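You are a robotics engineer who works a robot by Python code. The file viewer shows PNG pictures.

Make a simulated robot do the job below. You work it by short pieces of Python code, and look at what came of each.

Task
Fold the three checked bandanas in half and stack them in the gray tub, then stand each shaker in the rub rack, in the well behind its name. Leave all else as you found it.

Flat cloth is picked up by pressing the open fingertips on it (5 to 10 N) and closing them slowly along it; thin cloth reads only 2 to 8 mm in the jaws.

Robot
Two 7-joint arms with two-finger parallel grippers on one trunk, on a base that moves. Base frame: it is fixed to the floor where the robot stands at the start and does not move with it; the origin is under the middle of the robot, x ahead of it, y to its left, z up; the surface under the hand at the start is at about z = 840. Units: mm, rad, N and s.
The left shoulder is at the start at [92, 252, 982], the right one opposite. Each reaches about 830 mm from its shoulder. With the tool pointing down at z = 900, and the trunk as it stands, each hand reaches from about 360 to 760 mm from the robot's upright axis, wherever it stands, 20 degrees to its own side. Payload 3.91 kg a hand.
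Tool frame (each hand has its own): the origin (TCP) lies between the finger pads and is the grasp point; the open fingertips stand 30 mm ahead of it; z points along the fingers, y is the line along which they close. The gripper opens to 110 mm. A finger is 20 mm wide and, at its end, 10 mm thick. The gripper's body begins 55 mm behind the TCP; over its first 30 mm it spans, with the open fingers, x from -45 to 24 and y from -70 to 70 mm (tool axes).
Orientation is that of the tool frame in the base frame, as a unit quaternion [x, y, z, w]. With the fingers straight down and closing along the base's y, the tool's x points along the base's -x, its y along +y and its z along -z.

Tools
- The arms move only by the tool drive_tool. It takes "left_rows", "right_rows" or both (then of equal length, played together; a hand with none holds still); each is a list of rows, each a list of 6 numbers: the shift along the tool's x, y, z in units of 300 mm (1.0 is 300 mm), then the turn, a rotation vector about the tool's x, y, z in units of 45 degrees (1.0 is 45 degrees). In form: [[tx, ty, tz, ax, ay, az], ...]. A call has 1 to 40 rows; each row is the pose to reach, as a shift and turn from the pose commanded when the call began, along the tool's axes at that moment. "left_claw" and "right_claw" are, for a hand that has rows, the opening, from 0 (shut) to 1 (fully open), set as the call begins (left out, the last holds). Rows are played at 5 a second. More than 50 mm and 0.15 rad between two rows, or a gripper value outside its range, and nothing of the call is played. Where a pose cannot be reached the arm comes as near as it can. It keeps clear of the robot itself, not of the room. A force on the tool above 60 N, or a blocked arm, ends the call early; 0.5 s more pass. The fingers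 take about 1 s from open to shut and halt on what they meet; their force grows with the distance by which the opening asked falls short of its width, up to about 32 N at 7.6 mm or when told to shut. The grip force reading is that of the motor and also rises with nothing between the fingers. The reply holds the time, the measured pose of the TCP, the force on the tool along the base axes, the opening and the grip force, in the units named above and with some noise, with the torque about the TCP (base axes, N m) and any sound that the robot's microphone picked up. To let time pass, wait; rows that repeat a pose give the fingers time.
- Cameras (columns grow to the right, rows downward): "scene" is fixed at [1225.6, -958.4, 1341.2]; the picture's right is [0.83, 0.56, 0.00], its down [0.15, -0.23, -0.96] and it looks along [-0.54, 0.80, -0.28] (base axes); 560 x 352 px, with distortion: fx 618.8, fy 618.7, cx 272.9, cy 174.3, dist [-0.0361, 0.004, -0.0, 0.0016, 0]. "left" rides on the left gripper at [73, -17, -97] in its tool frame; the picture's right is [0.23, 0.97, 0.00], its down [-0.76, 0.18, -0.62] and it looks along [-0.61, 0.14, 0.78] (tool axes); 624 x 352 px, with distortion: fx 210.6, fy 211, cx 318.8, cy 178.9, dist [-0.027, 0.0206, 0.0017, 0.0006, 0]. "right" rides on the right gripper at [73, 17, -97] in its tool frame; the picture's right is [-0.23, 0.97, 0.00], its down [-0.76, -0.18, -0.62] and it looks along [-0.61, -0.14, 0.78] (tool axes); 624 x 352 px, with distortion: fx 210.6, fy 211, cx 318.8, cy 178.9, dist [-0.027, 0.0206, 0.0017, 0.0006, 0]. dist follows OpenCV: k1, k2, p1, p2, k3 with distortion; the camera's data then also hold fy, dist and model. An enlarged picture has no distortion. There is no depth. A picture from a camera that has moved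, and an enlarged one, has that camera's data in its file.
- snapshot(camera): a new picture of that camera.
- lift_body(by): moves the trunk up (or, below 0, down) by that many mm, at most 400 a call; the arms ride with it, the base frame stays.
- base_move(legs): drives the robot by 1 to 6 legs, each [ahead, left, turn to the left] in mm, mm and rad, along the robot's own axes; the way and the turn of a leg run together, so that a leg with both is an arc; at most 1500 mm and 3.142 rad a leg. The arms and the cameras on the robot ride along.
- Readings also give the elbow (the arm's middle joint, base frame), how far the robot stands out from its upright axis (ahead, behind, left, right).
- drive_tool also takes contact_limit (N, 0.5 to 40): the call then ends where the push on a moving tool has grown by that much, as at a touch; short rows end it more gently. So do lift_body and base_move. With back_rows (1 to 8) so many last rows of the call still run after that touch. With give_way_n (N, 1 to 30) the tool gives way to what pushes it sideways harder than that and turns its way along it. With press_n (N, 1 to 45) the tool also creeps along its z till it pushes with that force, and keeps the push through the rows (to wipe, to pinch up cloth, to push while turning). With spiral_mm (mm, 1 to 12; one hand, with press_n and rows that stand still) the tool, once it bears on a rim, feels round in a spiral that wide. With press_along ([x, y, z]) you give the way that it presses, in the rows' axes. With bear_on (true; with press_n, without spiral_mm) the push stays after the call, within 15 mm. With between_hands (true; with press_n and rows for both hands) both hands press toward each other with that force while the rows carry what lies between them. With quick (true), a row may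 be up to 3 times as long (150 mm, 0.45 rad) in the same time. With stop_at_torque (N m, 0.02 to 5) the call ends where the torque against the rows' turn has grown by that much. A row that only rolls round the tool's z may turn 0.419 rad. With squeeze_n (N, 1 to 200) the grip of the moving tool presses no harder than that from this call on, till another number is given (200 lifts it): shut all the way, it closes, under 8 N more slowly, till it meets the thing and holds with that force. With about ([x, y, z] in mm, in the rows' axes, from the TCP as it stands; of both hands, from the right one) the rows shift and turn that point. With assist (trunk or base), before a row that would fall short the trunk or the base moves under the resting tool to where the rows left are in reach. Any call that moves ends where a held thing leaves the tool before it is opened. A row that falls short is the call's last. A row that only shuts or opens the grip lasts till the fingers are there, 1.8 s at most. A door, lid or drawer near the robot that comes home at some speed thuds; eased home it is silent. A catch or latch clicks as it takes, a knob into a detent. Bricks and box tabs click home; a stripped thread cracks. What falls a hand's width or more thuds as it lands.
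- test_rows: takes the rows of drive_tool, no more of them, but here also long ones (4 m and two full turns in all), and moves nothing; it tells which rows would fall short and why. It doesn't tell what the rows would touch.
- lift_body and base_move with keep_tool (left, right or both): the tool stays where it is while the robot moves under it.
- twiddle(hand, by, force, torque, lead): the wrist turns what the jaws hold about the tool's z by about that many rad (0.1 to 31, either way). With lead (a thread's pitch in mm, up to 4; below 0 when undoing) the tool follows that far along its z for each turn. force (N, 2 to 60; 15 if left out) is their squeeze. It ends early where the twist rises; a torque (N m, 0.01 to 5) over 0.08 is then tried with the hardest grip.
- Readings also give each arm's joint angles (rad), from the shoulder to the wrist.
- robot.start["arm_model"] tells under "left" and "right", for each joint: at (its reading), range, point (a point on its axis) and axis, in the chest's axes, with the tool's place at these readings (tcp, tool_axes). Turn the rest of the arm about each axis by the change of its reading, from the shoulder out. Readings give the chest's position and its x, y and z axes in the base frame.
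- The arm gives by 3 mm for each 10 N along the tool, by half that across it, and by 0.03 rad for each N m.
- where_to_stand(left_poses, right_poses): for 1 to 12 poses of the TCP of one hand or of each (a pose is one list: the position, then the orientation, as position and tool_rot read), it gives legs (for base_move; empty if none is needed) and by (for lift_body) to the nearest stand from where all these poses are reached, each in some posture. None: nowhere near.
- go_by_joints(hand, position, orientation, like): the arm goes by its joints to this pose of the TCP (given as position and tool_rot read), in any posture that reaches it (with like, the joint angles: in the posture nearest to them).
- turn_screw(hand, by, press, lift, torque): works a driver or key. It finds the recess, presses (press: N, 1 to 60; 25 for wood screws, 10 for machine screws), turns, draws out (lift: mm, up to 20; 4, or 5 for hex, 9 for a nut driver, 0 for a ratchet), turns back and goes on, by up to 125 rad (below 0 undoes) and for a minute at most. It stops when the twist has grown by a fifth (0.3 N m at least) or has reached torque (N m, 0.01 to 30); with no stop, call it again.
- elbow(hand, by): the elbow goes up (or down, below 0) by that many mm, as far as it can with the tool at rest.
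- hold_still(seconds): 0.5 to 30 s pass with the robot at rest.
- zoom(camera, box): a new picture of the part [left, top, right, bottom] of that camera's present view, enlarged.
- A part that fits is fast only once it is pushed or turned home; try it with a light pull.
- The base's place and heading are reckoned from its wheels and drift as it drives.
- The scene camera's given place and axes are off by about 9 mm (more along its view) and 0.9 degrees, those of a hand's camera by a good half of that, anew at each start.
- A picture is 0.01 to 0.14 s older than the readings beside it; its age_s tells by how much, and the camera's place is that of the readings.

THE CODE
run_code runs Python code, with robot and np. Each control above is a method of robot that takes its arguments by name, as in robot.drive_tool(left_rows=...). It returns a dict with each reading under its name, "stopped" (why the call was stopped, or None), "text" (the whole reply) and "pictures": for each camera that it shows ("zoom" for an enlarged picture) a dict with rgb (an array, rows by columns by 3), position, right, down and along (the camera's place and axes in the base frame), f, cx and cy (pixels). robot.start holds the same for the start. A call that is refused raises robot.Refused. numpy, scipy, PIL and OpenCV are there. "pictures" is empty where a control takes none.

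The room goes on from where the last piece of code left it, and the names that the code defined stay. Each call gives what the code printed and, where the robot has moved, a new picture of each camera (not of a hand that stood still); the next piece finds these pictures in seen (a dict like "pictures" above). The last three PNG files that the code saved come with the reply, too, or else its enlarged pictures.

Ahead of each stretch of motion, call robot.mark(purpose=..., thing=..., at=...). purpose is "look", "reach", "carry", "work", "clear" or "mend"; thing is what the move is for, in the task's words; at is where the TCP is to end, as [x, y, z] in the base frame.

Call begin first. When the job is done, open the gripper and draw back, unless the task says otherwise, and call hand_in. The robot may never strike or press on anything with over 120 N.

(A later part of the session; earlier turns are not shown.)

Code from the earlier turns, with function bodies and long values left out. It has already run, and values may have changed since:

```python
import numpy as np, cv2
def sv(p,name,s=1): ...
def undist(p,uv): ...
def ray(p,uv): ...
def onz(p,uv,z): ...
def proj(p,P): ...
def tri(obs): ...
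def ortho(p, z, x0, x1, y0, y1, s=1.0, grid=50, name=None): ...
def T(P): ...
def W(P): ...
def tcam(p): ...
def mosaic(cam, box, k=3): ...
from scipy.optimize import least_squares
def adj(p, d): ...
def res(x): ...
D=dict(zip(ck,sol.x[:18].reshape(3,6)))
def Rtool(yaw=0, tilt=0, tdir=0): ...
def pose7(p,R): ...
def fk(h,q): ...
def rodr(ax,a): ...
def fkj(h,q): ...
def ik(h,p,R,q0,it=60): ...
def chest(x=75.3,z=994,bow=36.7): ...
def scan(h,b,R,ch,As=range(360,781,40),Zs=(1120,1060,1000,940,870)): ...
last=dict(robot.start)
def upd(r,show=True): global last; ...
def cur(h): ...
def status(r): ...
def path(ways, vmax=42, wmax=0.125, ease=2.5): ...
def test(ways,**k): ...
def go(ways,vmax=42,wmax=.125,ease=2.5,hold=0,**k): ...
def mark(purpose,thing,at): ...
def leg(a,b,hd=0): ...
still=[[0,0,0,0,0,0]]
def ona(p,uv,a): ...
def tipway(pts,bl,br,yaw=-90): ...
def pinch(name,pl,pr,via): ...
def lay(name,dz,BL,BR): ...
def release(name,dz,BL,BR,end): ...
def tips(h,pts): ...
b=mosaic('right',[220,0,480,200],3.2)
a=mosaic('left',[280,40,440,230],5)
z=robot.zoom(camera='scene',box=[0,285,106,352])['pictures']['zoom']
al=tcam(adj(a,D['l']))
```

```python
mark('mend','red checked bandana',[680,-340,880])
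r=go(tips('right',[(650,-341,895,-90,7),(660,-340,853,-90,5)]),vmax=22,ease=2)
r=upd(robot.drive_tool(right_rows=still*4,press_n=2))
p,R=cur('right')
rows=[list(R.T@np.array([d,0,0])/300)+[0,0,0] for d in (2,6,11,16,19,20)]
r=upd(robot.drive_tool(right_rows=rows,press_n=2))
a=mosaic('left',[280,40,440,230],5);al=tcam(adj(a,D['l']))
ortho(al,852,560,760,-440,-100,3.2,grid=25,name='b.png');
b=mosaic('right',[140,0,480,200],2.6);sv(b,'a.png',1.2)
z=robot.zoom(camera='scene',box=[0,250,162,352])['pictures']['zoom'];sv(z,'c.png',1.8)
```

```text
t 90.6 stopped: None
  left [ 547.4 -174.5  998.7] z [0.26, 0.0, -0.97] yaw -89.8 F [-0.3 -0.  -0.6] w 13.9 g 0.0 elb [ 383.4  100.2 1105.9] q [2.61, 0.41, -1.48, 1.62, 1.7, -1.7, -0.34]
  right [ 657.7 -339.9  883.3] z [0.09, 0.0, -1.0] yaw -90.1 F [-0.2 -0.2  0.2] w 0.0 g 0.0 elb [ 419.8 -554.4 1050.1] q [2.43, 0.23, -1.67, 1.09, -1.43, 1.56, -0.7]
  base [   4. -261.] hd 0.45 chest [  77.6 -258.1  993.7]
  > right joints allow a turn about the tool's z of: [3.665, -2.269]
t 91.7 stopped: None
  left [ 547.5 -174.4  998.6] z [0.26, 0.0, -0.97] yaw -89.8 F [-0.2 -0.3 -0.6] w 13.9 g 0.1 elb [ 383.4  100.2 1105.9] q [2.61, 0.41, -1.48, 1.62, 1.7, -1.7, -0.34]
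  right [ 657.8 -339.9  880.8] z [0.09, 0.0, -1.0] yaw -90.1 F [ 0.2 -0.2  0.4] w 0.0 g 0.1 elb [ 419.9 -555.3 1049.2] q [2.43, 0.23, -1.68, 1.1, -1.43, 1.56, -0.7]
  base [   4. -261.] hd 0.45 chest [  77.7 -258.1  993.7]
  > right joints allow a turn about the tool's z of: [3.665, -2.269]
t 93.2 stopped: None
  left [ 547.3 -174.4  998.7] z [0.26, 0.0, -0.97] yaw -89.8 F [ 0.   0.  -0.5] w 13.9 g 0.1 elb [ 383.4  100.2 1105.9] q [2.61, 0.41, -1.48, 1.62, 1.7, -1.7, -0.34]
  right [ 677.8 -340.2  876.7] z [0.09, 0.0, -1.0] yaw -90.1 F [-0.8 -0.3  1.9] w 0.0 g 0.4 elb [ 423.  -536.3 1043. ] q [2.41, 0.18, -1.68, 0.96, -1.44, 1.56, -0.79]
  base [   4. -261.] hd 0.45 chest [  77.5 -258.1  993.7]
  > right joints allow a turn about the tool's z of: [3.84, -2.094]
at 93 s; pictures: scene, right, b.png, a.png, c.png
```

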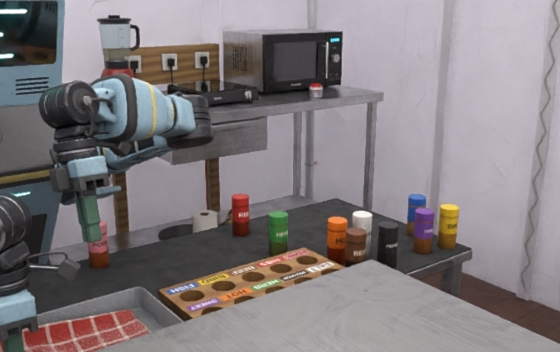

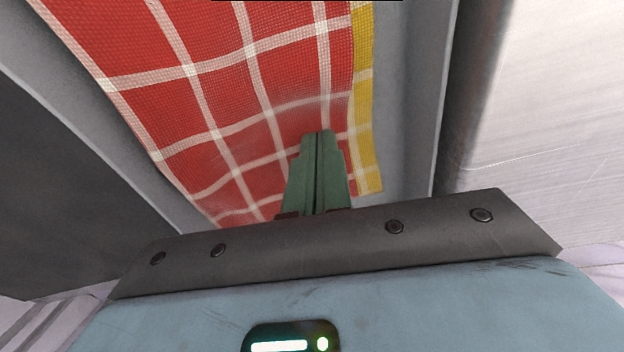

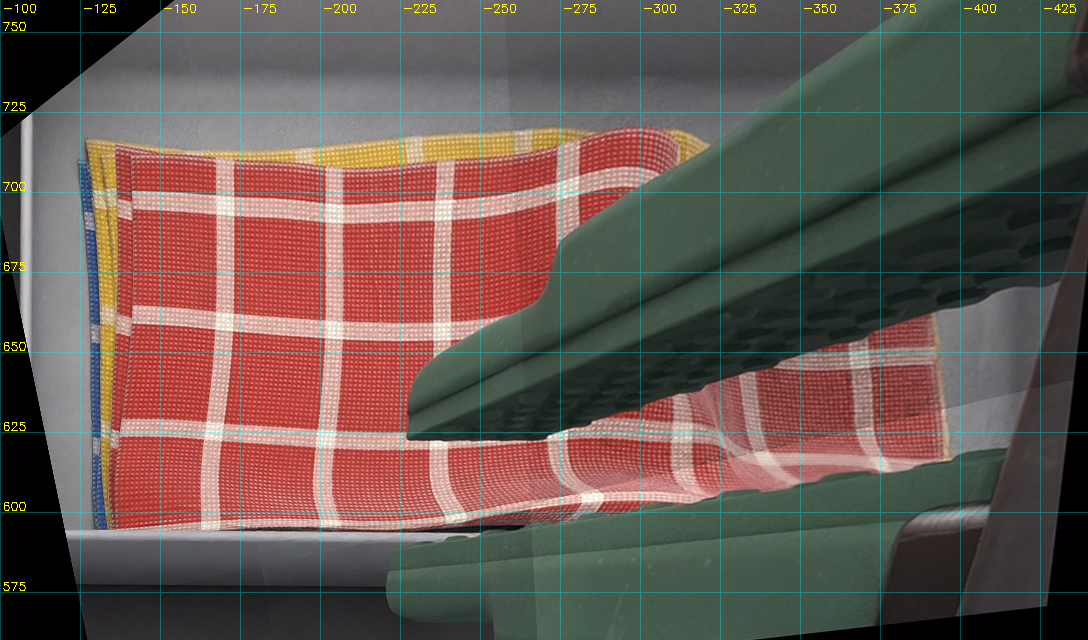

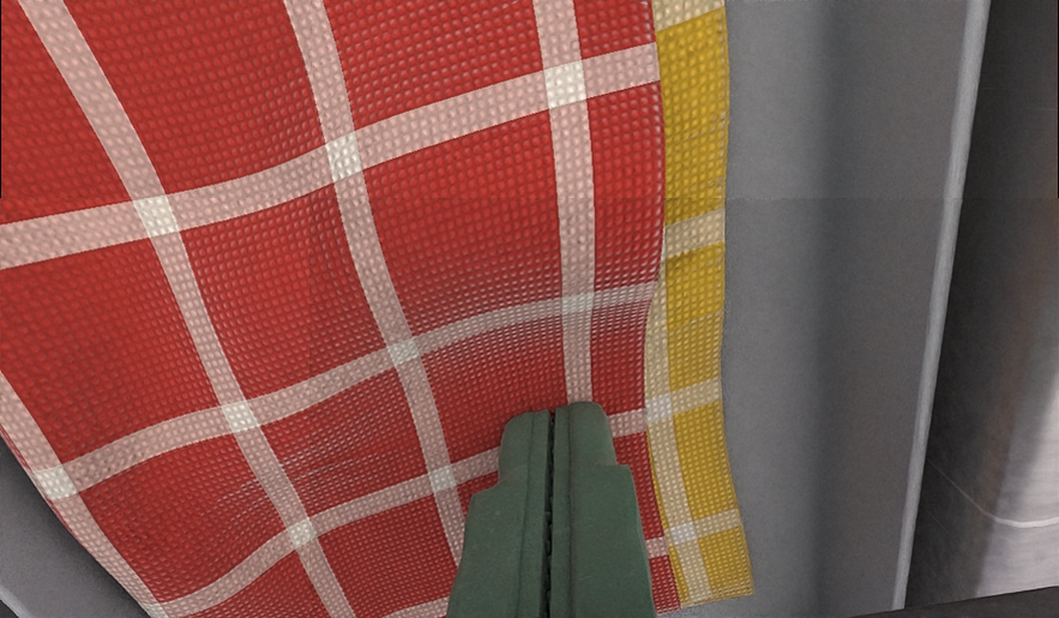

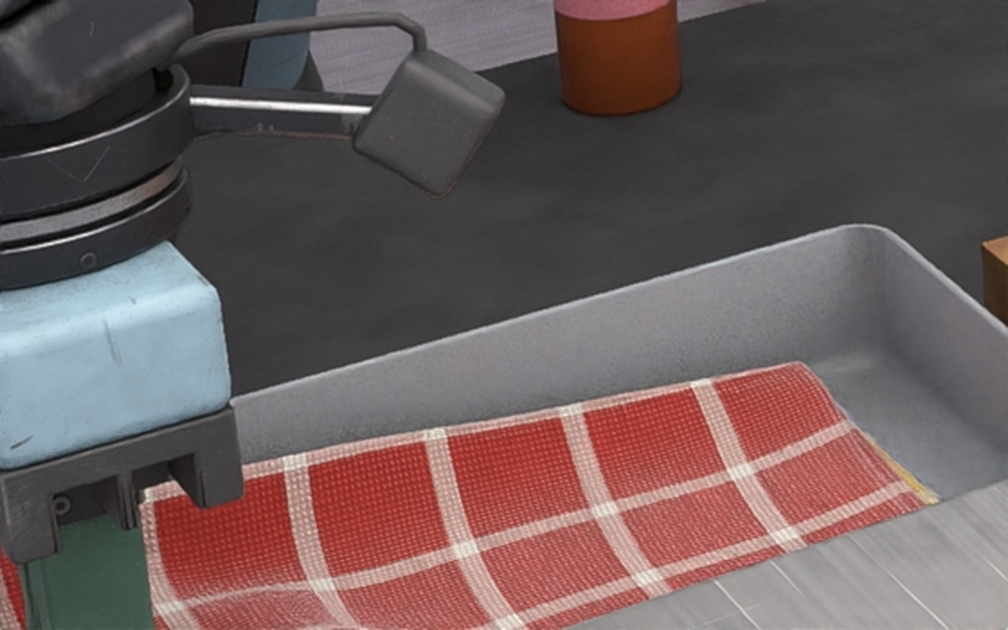

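```python
b=mosaic('right',[60,0,480,240],2.4);sv(b,'a.png',1.2);br=tcam(adj(b,D['r']))
ortho(br,852,540,760,-440,-220,3.5,grid=25,name='b.png');
print(br['position'])
```

```text
[ 683.5 -267.3  980.8]
at 93 s; pictures: a.png, b.png
```

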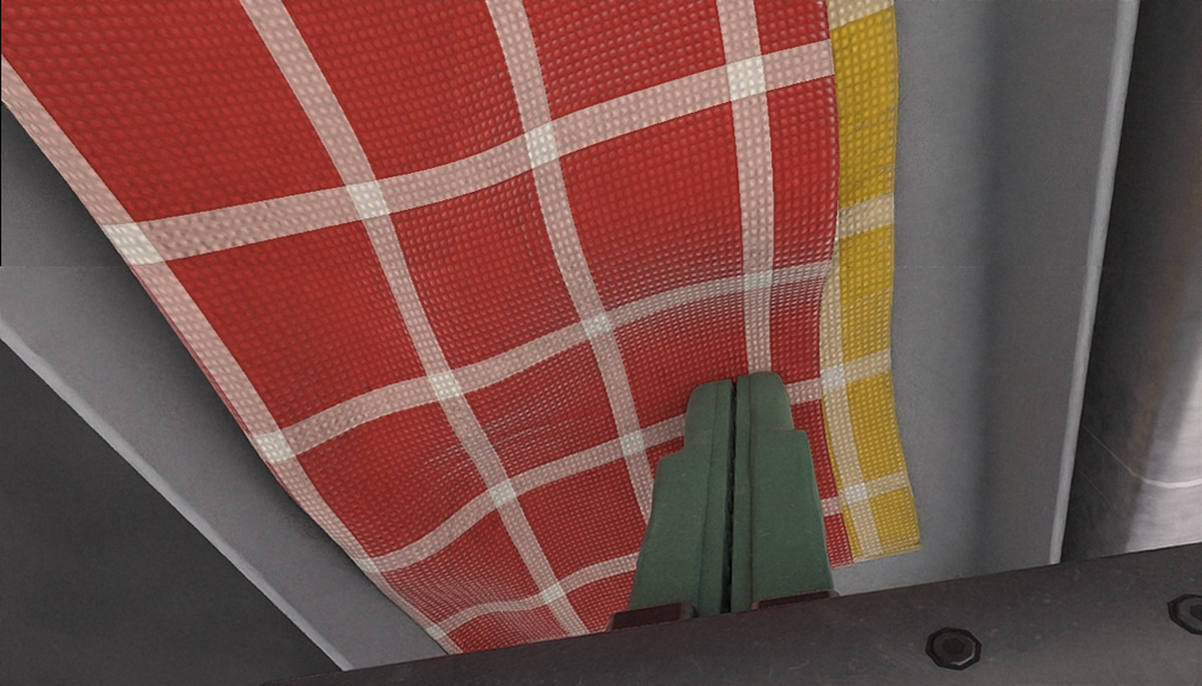

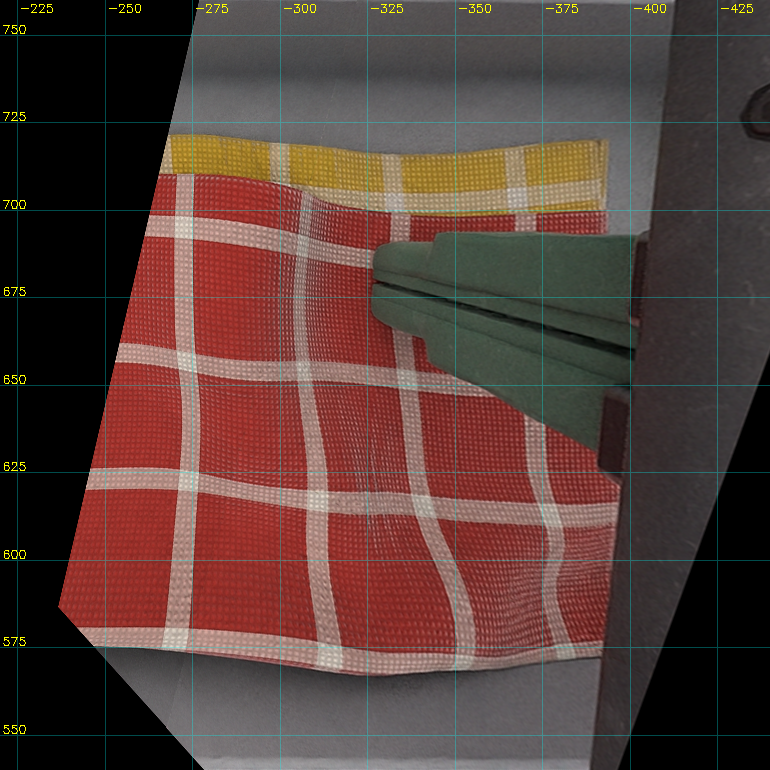

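```python
p,R=cur('right')
rows=[list(R.T@np.array([d,0,-0.0])/300)+[0,0,0] for d in (2,6,10,13,14)]
r=upd(robot.drive_tool(right_rows=rows))
r=go(tips('right',[(692,-339,868,-90,6),(660,-320,905,-90,7),(615,-305,915,-90,8)]),vmax=22,ease=2)
a=mosaic('left',[280,40,440,230],5);al=tcam(adj(a,D['l']))
ortho(al,848,560,760,-440,-100,3.2,grid=25,name='b.png');
b=mosaic('right',[140,0,520,230],2.6);sv(b,'a.png',1.1)
z=robot.zoom(camera='scene',box=[0,250,162,352])['pictures']['zoom'];sv(z,'c.png',1.8)
```

```text
t 94.6 stopped: None
  left [ 547.4 -174.5  998.7] z [0.26, 0.0, -0.97] yaw -89.8 F [ 0.   0.  -0.5] w 13.9 g 0.1 elb [ 383.4  100.2 1105.9] q [2.61, 0.41, -1.48, 1.62, 1.7, -1.7, -0.34]
  right [ 691.6 -340.8  876.9] z [0.09, 0.0, -1.0] yaw -90.1 F [-0.4 -0.   0.9] w 0.0 g 0.3 elb [ 424.7 -519.8 1041.2] q [2.4, 0.13, -1.68, 0.84, -1.44, 1.57, -0.85]
  base [   4. -261.] hd 0.45 chest [  77.6 -258.2  993.7]
  > right joints allow a turn about the tool's z of: [3.84, -2.094]
t 96.6 stopped: None
  left [ 547.5 -174.4  998.6] z [0.26, 0.0, -0.97] yaw -89.8 F [ 0.  -0.1  0.1] w 13.9 g 0.1 elb [ 383.4  100.2 1105.9] q [2.6, 0.41, -1.48, 1.62, 1.7, -1.7, -0.34]
  right [ 611.6 -305.1  944.8] z [0.14, 0.0, -0.99] yaw -89.7 F [ 0.  -0.4 -0.2] w 0.0 g 0.1 elb [ 409.5 -555.9 1085. ] q [2.53, 0.23, -1.61, 1.26, -1.4, 1.62, -0.53]
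  base [   4. -261.] hd 0.45 chest [  77.6 -258.2  993.7]
  > right joints allow a turn about the tool's z of: [3.665, -2.443]
at 97 s; pictures: scene, right, b.png, a.png, c.png
```

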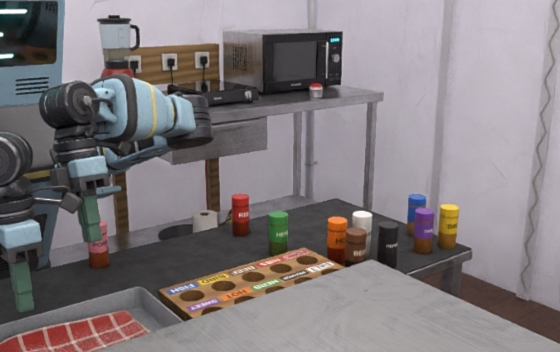

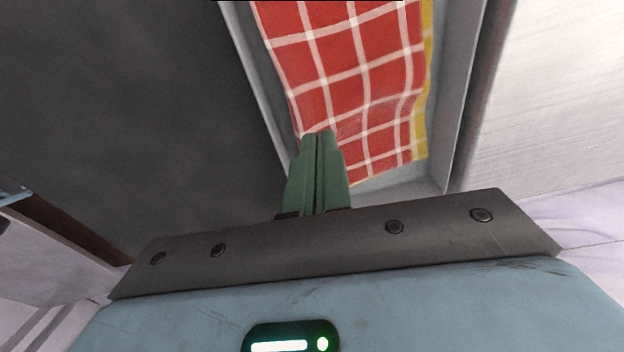

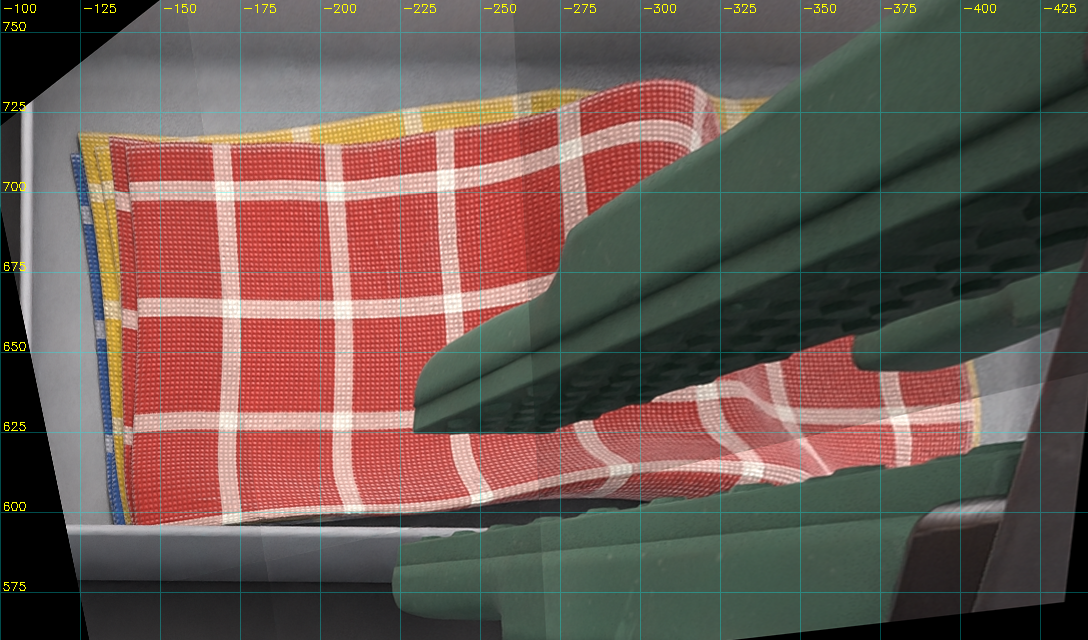

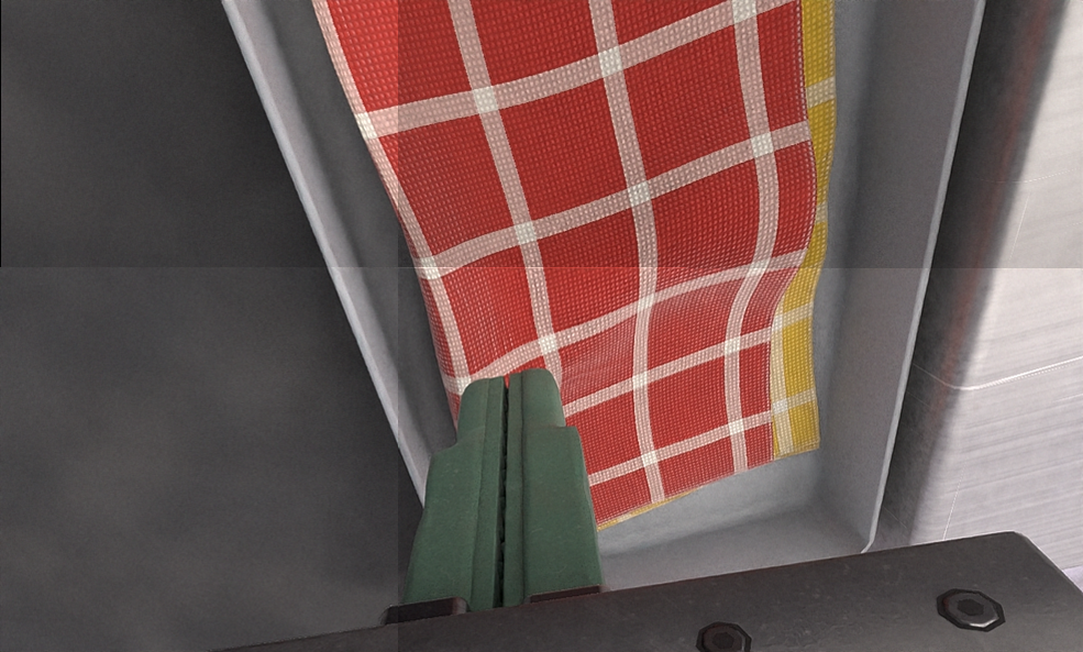

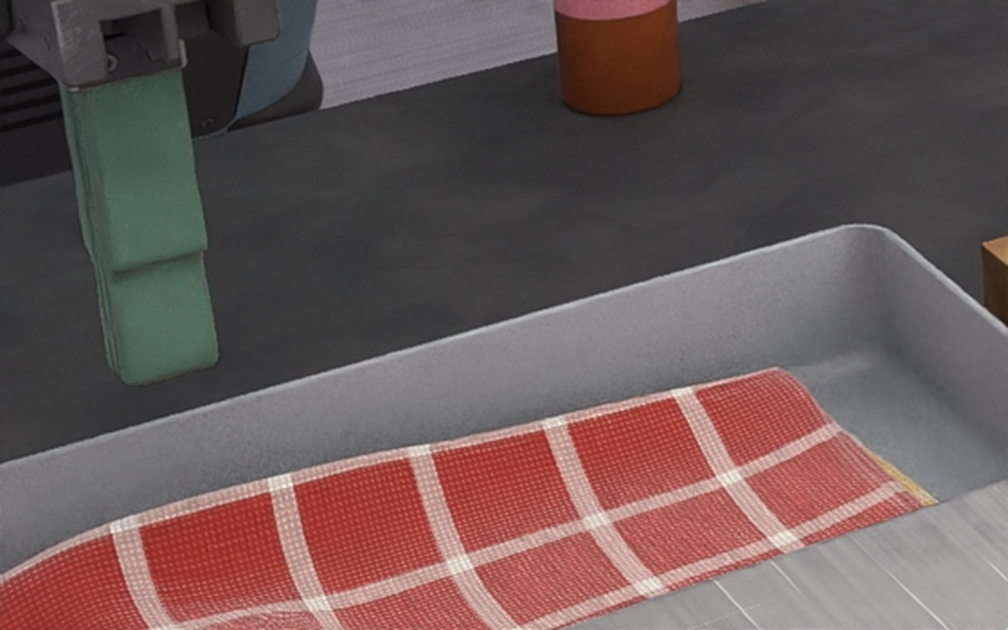

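```python
mark('mend','red checked bandana',[607,-305,879])
r=go(tips('right',[(611,-305,880,-90,7),(610,-305,848,-90,6)]),vmax=14,ease=2,contact_limit=4)
a=mosaic('left',[280,40,440,230],5);al=tcam(adj(a,D['l']))
ortho(al,848,560,760,-440,-100,3.2,grid=25,name='b.png');
b=mosaic('right',[140,0,520,230],2.6);sv(b,'a.png',1.1)
z=robot.zoom(camera='scene',box=[0,250,162,352])['pictures']['zoom'];sv(z,'c.png',1.8)
```

```text
t 99.8 stopped: None
  left [ 547.6 -174.4  998.6] z [0.26, 0.0, -0.97] yaw -89.8 F [-0.1 -0.1  0.1] w 13.9 g 0.1 elb [ 383.4  100.2 1105.9] q [2.61, 0.41, -1.48, 1.62, 1.7, -1.7, -0.34]
  right [ 607.  -304.7  877.5] z [0.1, -0.01, -0.99] yaw -90.1 F [ 0.4 -0.2  0.1] w 0.0 g 0.1 elb [ 417.8 -561.5 1052.1] q [2.44, 0.25, -1.66, 1.33, -1.45, 1.55, -0.48]
  base [   4. -261.] hd 0.45 chest [  77.6 -258.   993.7]
  > right joints allow a turn about the tool's z of: [3.491, -2.443]
at 100 s; pictures: scene, right, b.png, a.png, c.png
```

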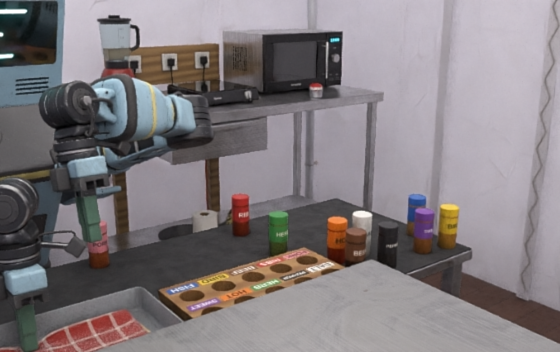

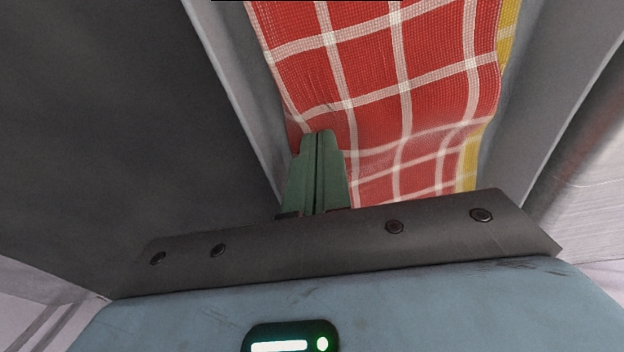

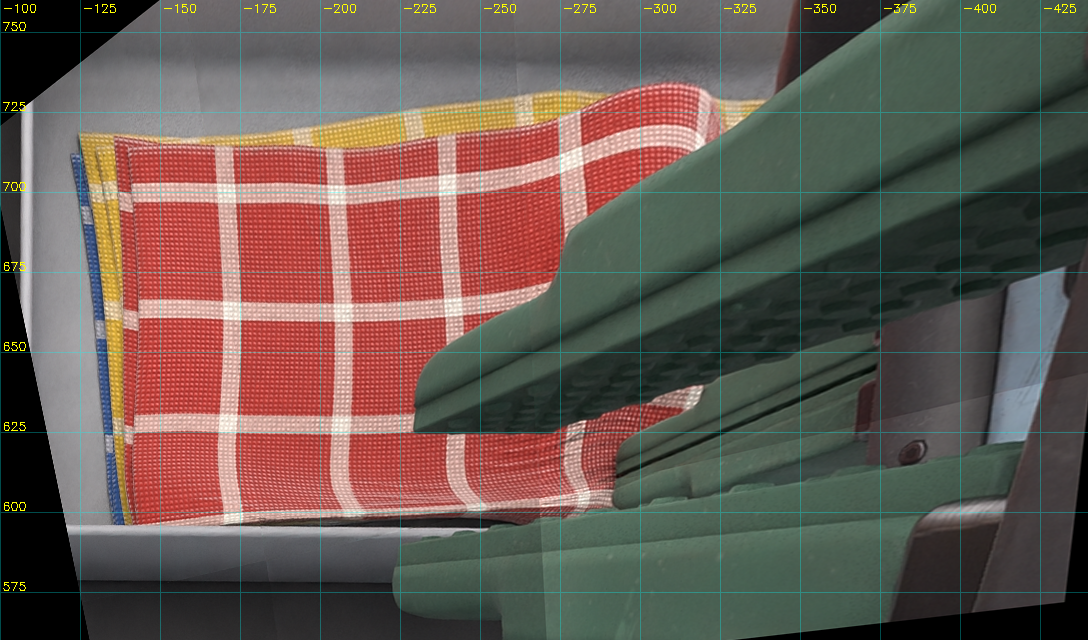

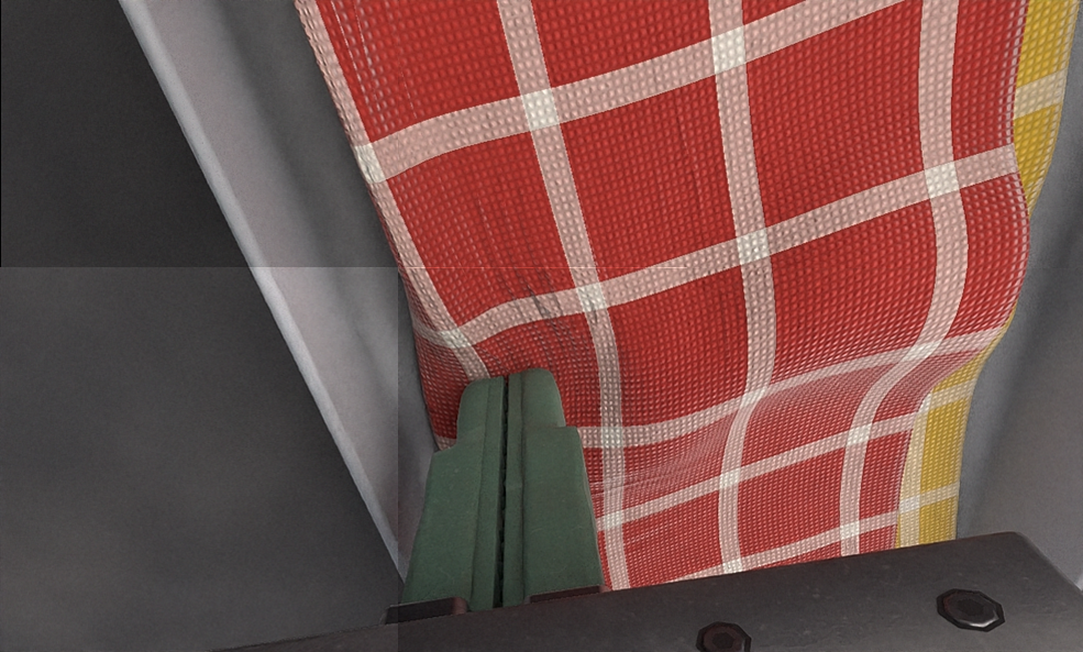

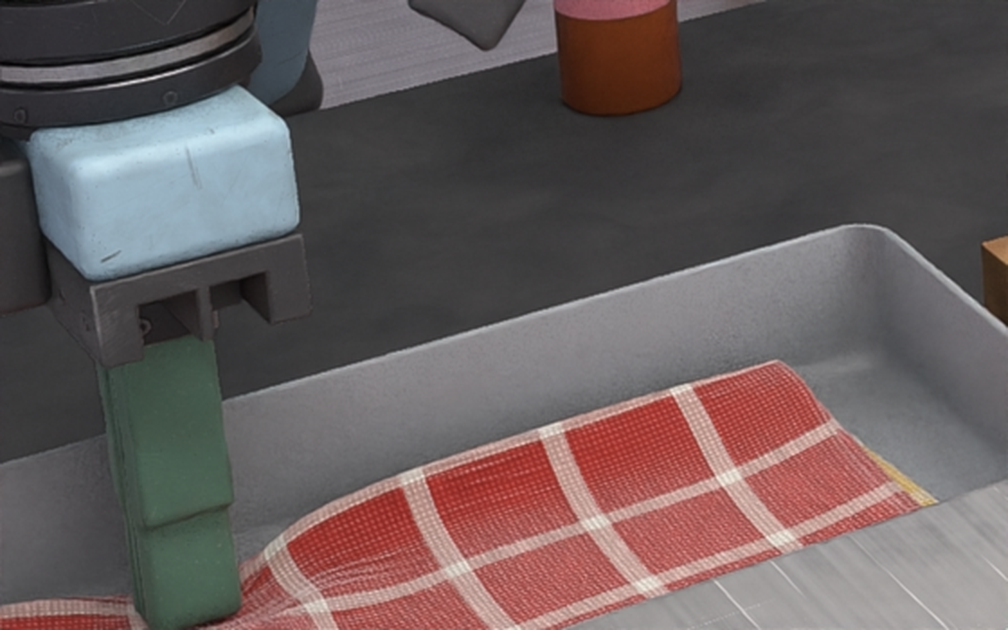

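```python
mark('clear','red checked bandana',[585,-335,985])
r=go(tips('right',[(610,-306,885,-90,7),(592,-335,955,-90,12)]),vmax=24,ease=2)
a=mosaic('left',[280,40,440,230],5);al=tcam(adj(a,D['l']))
ortho(al,848,560,760,-440,-100,3.2,grid=25,name='b.png');
b=mosaic('right',[220,0,480,200],3.2);sv(b,'a.png',1.1)
z=robot.zoom(camera='scene',box=[0,250,162,352])['pictures']['zoom'];sv(z,'c.png',1.8)
```

```text
t 101.7 stopped: None
  left [ 547.4 -174.5  998.6] z [0.26, 0.0, -0.97] yaw -89.8 F [ 0.1 -0.4 -0.1] w 13.9 g 0.1 elb [ 383.4  100.2 1105.9] q [2.61, 0.41, -1.48, 1.62, 1.7, -1.7, -0.34]
  right [ 585.5 -336.2  984.1] z [0.21, 0.01, -0.98] yaw -90.2 F [0.2 0.2 0. ] w 0.0 g 0.0 elb [ 392.4 -597.8 1108. ] q [2.62, 0.36, -1.58, 1.46, -1.4, 1.64, -0.46]
  base [   4. -261.] hd 0.45 chest [  77.6 -258.2  993.6]
  > right joints allow a turn about the tool's z of: [3.491, -2.443]
at 102 s; pictures: scene, right, b.png, a.png, c.png
```

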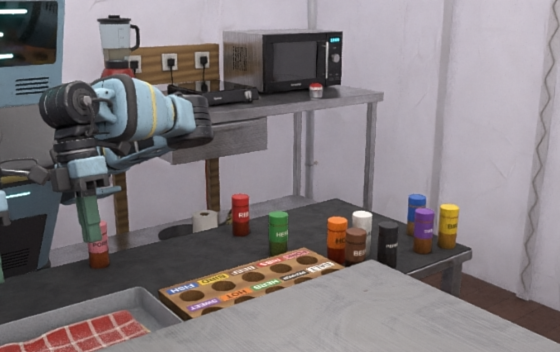

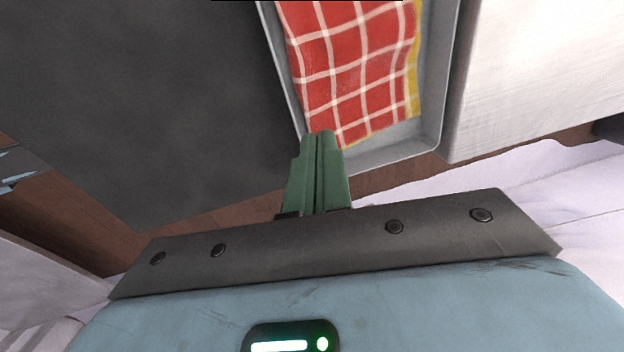

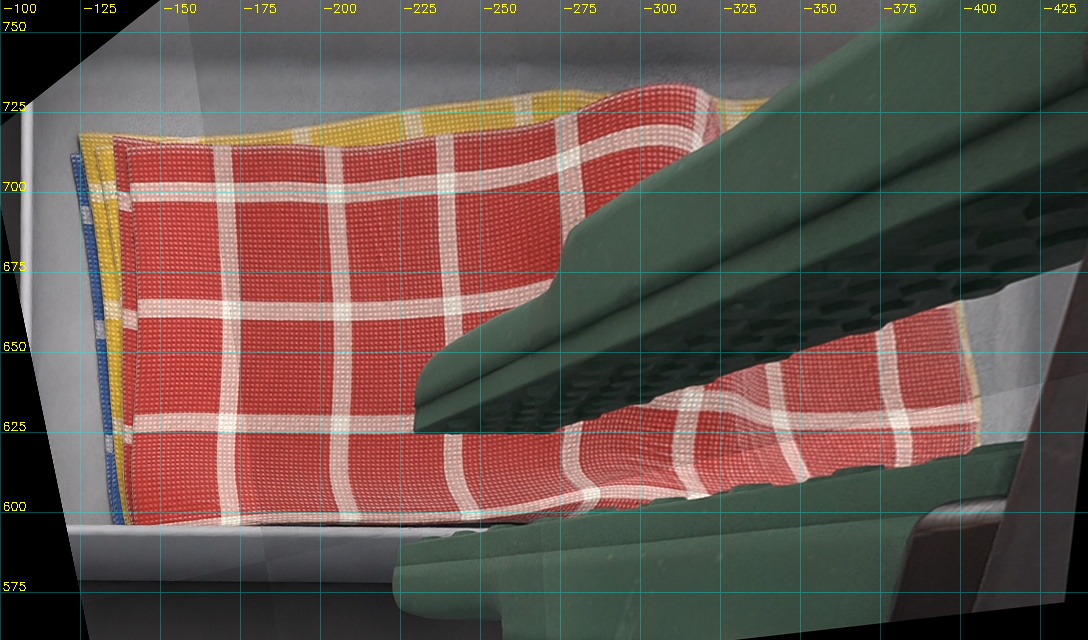

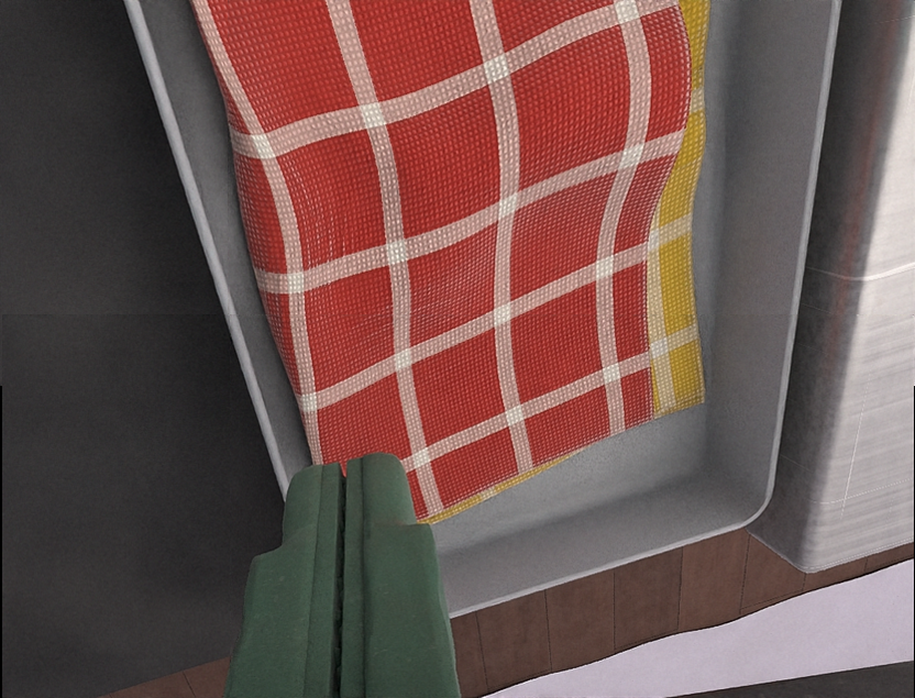

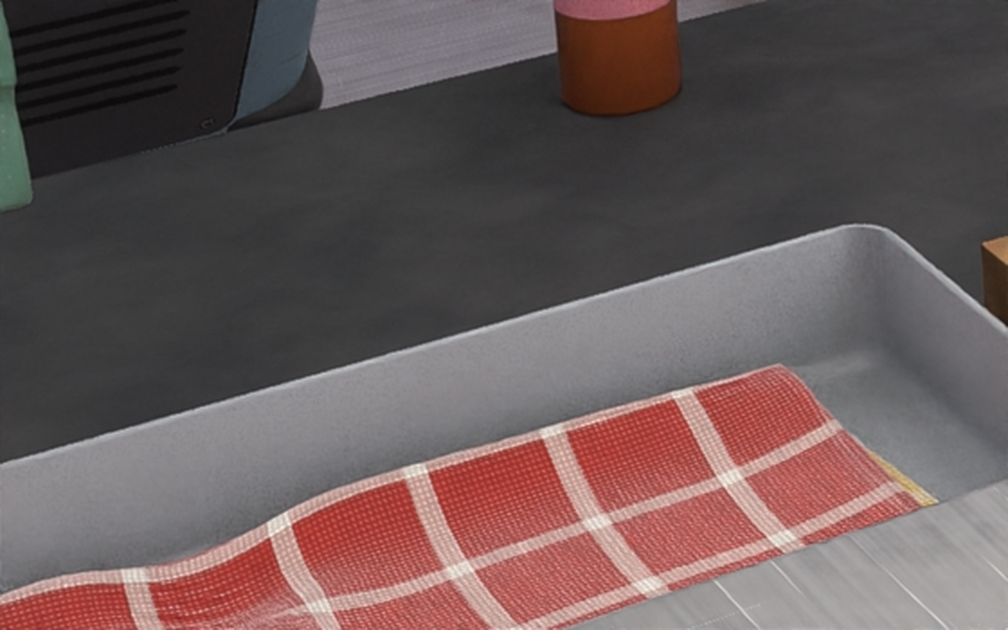

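```python
def Rg(yaw,tilt): return Rtool(yaw,tilt,yaw)
w={'left':[([450,-130,1005],Rg(-65,5)),([361,-96,985],Rg(-45,6))],'right':[([510,-410,1020],Rtool(-70,6)),([430,-490,1030],Rtool(-50,0))]}
test(w)
mark('reach','PORK shaker',[361,-96,925])
r=go(w,left_claw=62/110,right_claw=62/110)
M=mosaic('left',[200,0,440,200],3);sv(M,'a.png')
ortho(tcam(adj(M,D['l'])),927,310,410,-146,-46,7,grid=10,name='b.png');
```

```text
10 rows: every row is in reach
t 104.1 stopped: None
  left [361.3 -95.5 985.1] z [0.07, -0.08, -0.99] yaw -45.4 F [0. 0. 0.] w 62.3 g 0.1 elb [ 306.4  217.5 1107. ] q [2.72, 0.82, -1.42, 2.26, 2.11, -1.65, 0.72]
  right [ 430.  -490.  1030.4] z [0.0, -0.0, -1.0] yaw -49.7 F [ 0.2 -0.   0.1] w 62.3 g 0.0 elb [ 306.  -743.6 1096. ] q [2.69, 0.87, -1.39, 1.94, -1.06, 1.94, -1.07]
  base [   4. -261.] hd 0.45 chest [  77.6 -258.2  993.6]
  > left joints allow a turn about the tool's z of: [3.84, -2.269]
  > right joints allow a turn about the tool's z of: [4.014, -1.92]
at 104 s; pictures: scene, right, left, a.png, b.png
```

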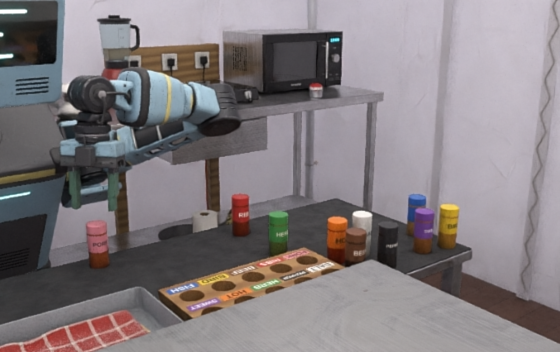

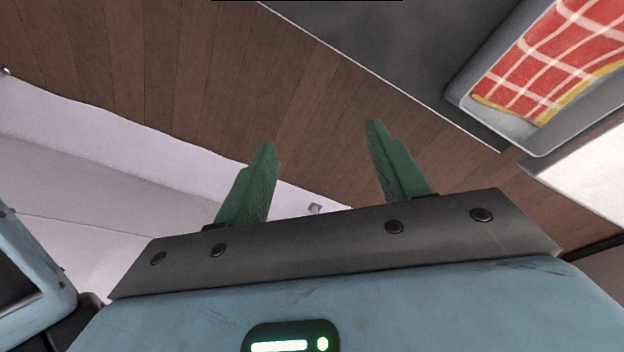

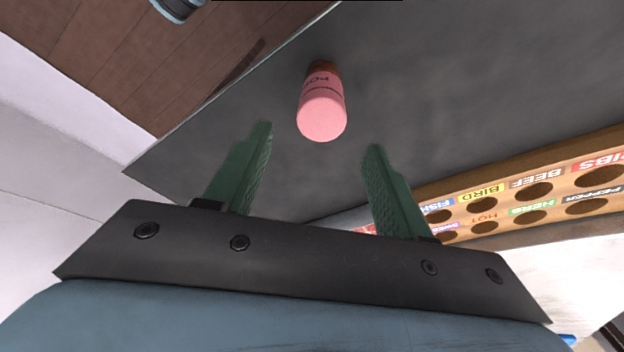

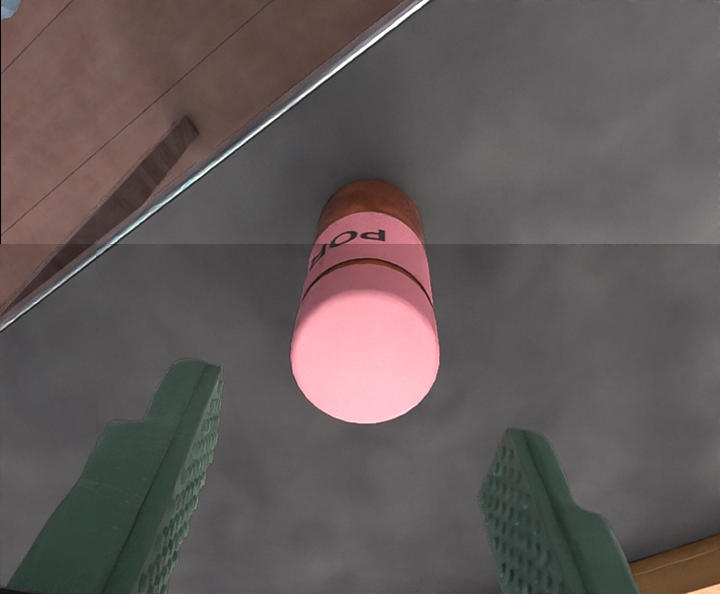

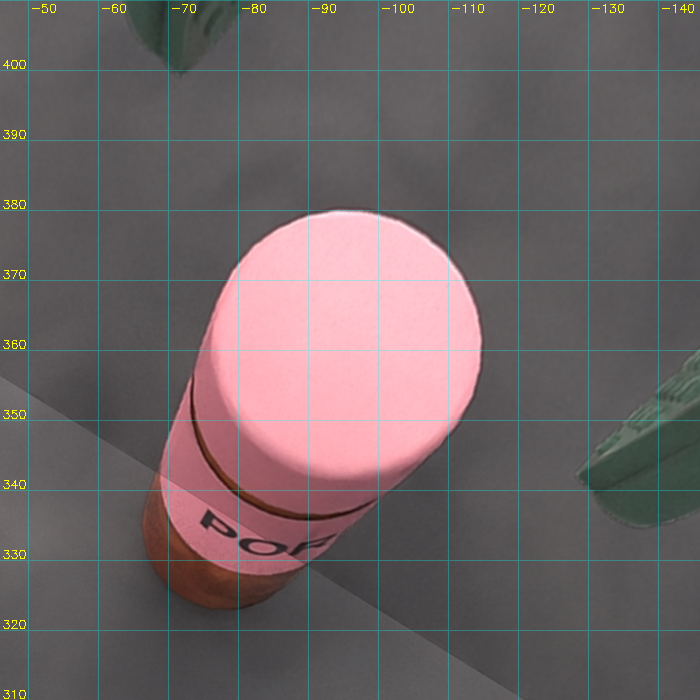

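```python
from scipy.ndimage import map_coordinates, gaussian_filter
def cylpts(cam,x,n=60):
    a,b,r,zt,zb=x;c=np.asarray(cam['position']);d=np.array([a,b])-c[:2];L=np.linalg.norm(d);f=np.arctan2(d[1],d[0]);al=np.arccos(np.clip(-r/L,-1,1))
    t=f+np.linspace(-al,al,n);top=np.c_[a+r*np.cos(t),b+r*np.sin(t),np.full(n,zt)]
    t2=f+np.linspace(al,2*np.pi-al,n//2);bot=np.c_[a+r*np.cos(t2),b+r*np.sin(t2),np.full(n//2,zb)]
    s=np.linspace(0.05,.95,n//3)[:,None]
    return np.vstack([top,top[-1]*(1-s)+bot[0]*s,bot,bot[-1]*(1-s)+top[0]*s])
def circpts(cam,x,n=60):
    t=np.linspace(0,2*np.pi,n,endpoint=False);return np.c_[x[0]+x[2]*np.cos(t),x[1]+x[2]*np.sin(t),np.full(n,x[3])]
def edgefit(cam,fun,x0,free,rng=(4,2,1.2),keep=None,draw=None):
    if '_g' not in cam: cam['_g']=gaussian_filter(np.asarray(cam['rgb']).astype(float),(1,1,0))
    g=cam['_g'];x=np.array(x0,float);H,Wd=g.shape[:2]
    for rg in rng:
        P=fun(cam,x);uv=proj(cam,P);tg=np.roll(uv,-1,0)-np.roll(uv,1,0);nr=np.c_[tg[:,1],-tg[:,0]];nr/=np.linalg.norm(nr,axis=1,keepdims=True)+1e-9
        px=cam['f']/np.mean((P-cam['position'])@cam['along']);s=np.arange(-rg*px,rg*px+.1,.5)
        Q=uv[:,None]+s[None,:,None]*nr[:,None]
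        v=np.stack([map_coordinates(g[...,k],[Q[...,1],Q[...,0]],order=1,mode='nearest') for k in range(3)],-1)
        gr=np.linalg.norm(np.gradient(v,axis=1),axis=2)*np.exp(-.5*(s/(rg*px))**2)
        j=gr.argmax(1);st_=gr.max(1);E=Q[np.arange(len(j)),j]
        ok=(uv[:,0]>3)&(uv[:,0]<Wd-3)&(uv[:,1]>3)&(uv[:,1]<H-3)&(st_>.8)
        if keep is not None: ok&=keep(P,uv)
        wt=np.minimum(1,st_/4)*ok
        def f(y):
            xx=x.copy();xx[free]=y;return np.sum((proj(cam,fun(cam,xx))-E)*nr,1)/px*wt
        so=least_squares(f,x[free],loss='cauchy',f_scale=.25);x[free]=so.x
    e=np.abs(f(x[free]))[ok]
    if draw is not None:
        for u in proj(cam,fun(cam,x)): cv2.circle(draw,(int(round(u[0])),int(round(u[1]))),1,(0,255,255),-1)
    return x,(int(ok.sum()),round(float(np.median(e)),2),round(float(np.mean(e<.4)),2))
def shot(h,box,k=3): return tcam(adj(mosaic(h,box,k),D[h[0]]))
c=tcam(adj(M,D['l']));im=c['rgb'].copy()
print(c['position'])
print(edgefit(c,cylpts,[360.7,-95.3,19,926,841],[0,1,2,3],draw=im))
sv(im,'a.png',1.4)
```

```text
[ 291.4  -50.1 1072.9]
(array([360.4, -95.2,  19.2, 927.6, 841. ]), (130, 0.14, 0.89))
at 104 s; pictures: a.png
```

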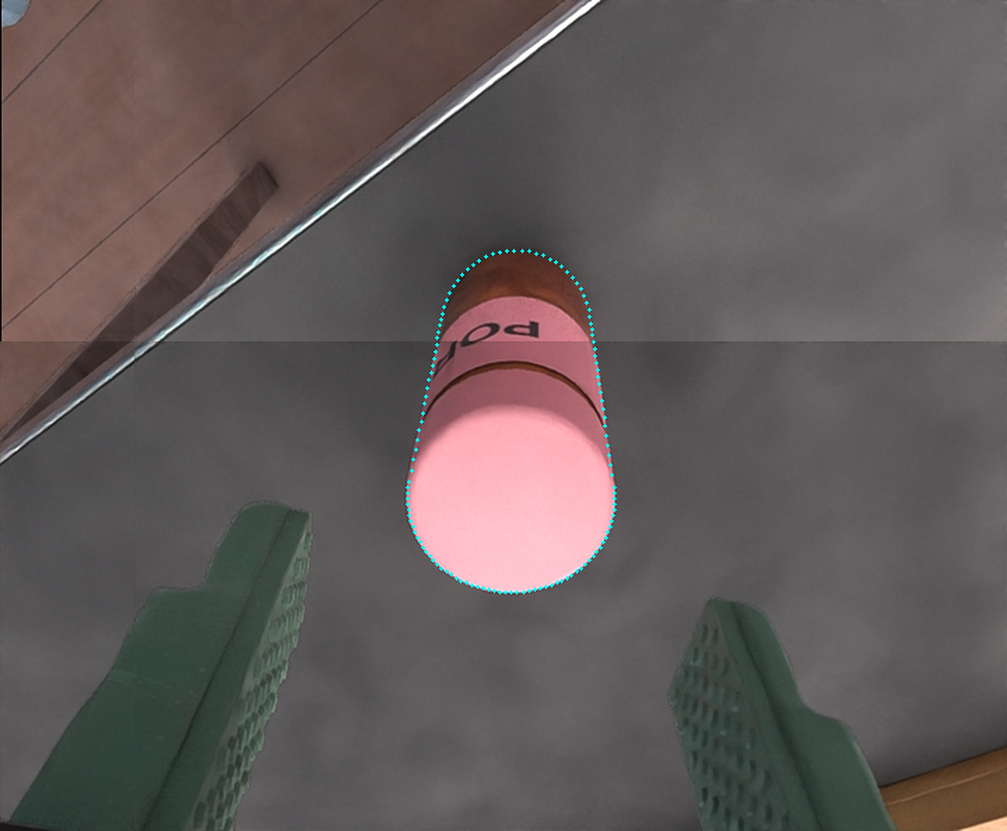

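```python
Rk=Rg(-45,6)
r=go({'left':[([360.4,-95.2,924],Rk)]},vmax=22,ease=2)
r=upd(robot.drive_tool(left_rows=still,left_claw=0,squeeze_n=22))
c=shot('left',[215,20,423,240],3);im=c['rgb'].copy()
def nofinger(h='left'):
    p,R=cur(h);w=last[h+'_grip_width']
    def keep(P,uv):
        # drop outline points whose sight line passes the fingers or the gripper's body
        o=np.array([73,-17 if h=='left' else 17,-97.]);Q=(P-p)@R;ok=np.ones(len(P),bool)
        for s in np.linspace(.2,1.02,60):
            X=o+(Q-o)*s
            ok&=~((np.abs(X[:,0])<13)&(np.abs(X[:,1])>w/2-2.5)&(np.abs(X[:,1])<w/2+20)&(X[:,2]<33))
            ok&=~((X[:,0]<27)&(np.abs(X[:,1])<75)&(X[:,2]<-52))
        return ok
    return keep
x,q=edgefit(c,cylpts,[360.4,-95.2,19.2,927.6,841],[0,1],keep=nofinger(),draw=im);print(x,q)
sv(im,'a.png',1.3)
```

```text
t 105.5 stopped: None
  left [360.5 -95.  923.6] z [0.08, -0.07, -0.99] yaw -44.9 F [ 0.1 -0.2 -0.4] w 62.3 g 0.1 elb [ 314.8  223.7 1076.9] q [2.6, 0.84, -1.48, 2.38, 1.96, -1.57, 0.77]
  right [ 430.5 -489.8 1030.3] z [0.0, -0.0, -1.0] yaw -49.8 F [ 0.4  0.  -0.2] w 62.3 g 0.0 elb [ 306.  -743.6 1096. ] q [2.69, 0.87, -1.39, 1.94, -1.06, 1.94, -1.06]
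  base [   4. -261.] hd 0.45 chest [  77.7 -258.1  993.6]
  > left joints allow a turn about the tool's z of: [3.84, -2.269]
t 106.7 stopped: None
  left [360.5 -95.  923.6] z [0.08, -0.07, -0.99] yaw -44.9 F [ 0.1 -0.2 -0.3] w 37.8 g 21.9 elb [ 314.8  223.7 1076.9] q [2.6, 0.84, -1.48, 2.38, 1.96, -1.57, 0.77]
  right [ 430.4 -489.9 1030.3] z [0.0, -0.0, -1.0] yaw -49.8 F [ 0.3 -0.2  0. ] w 62.3 g 0.0 elb [ 306.  -743.6 1096. ] q [2.69, 0.87, -1.39, 1.94, -1.06, 1.94, -1.06]
  base [   4. -261.] hd 0.45 chest [  77.7 -258.1  993.6]
  > left joints allow a turn about the tool's z of: [3.84, -2.269]
[360.4 -95.8  19.2 927.6 841. ] (82, 0.15, 0.95)
at 107 s; pictures: scene, left, a.png
```

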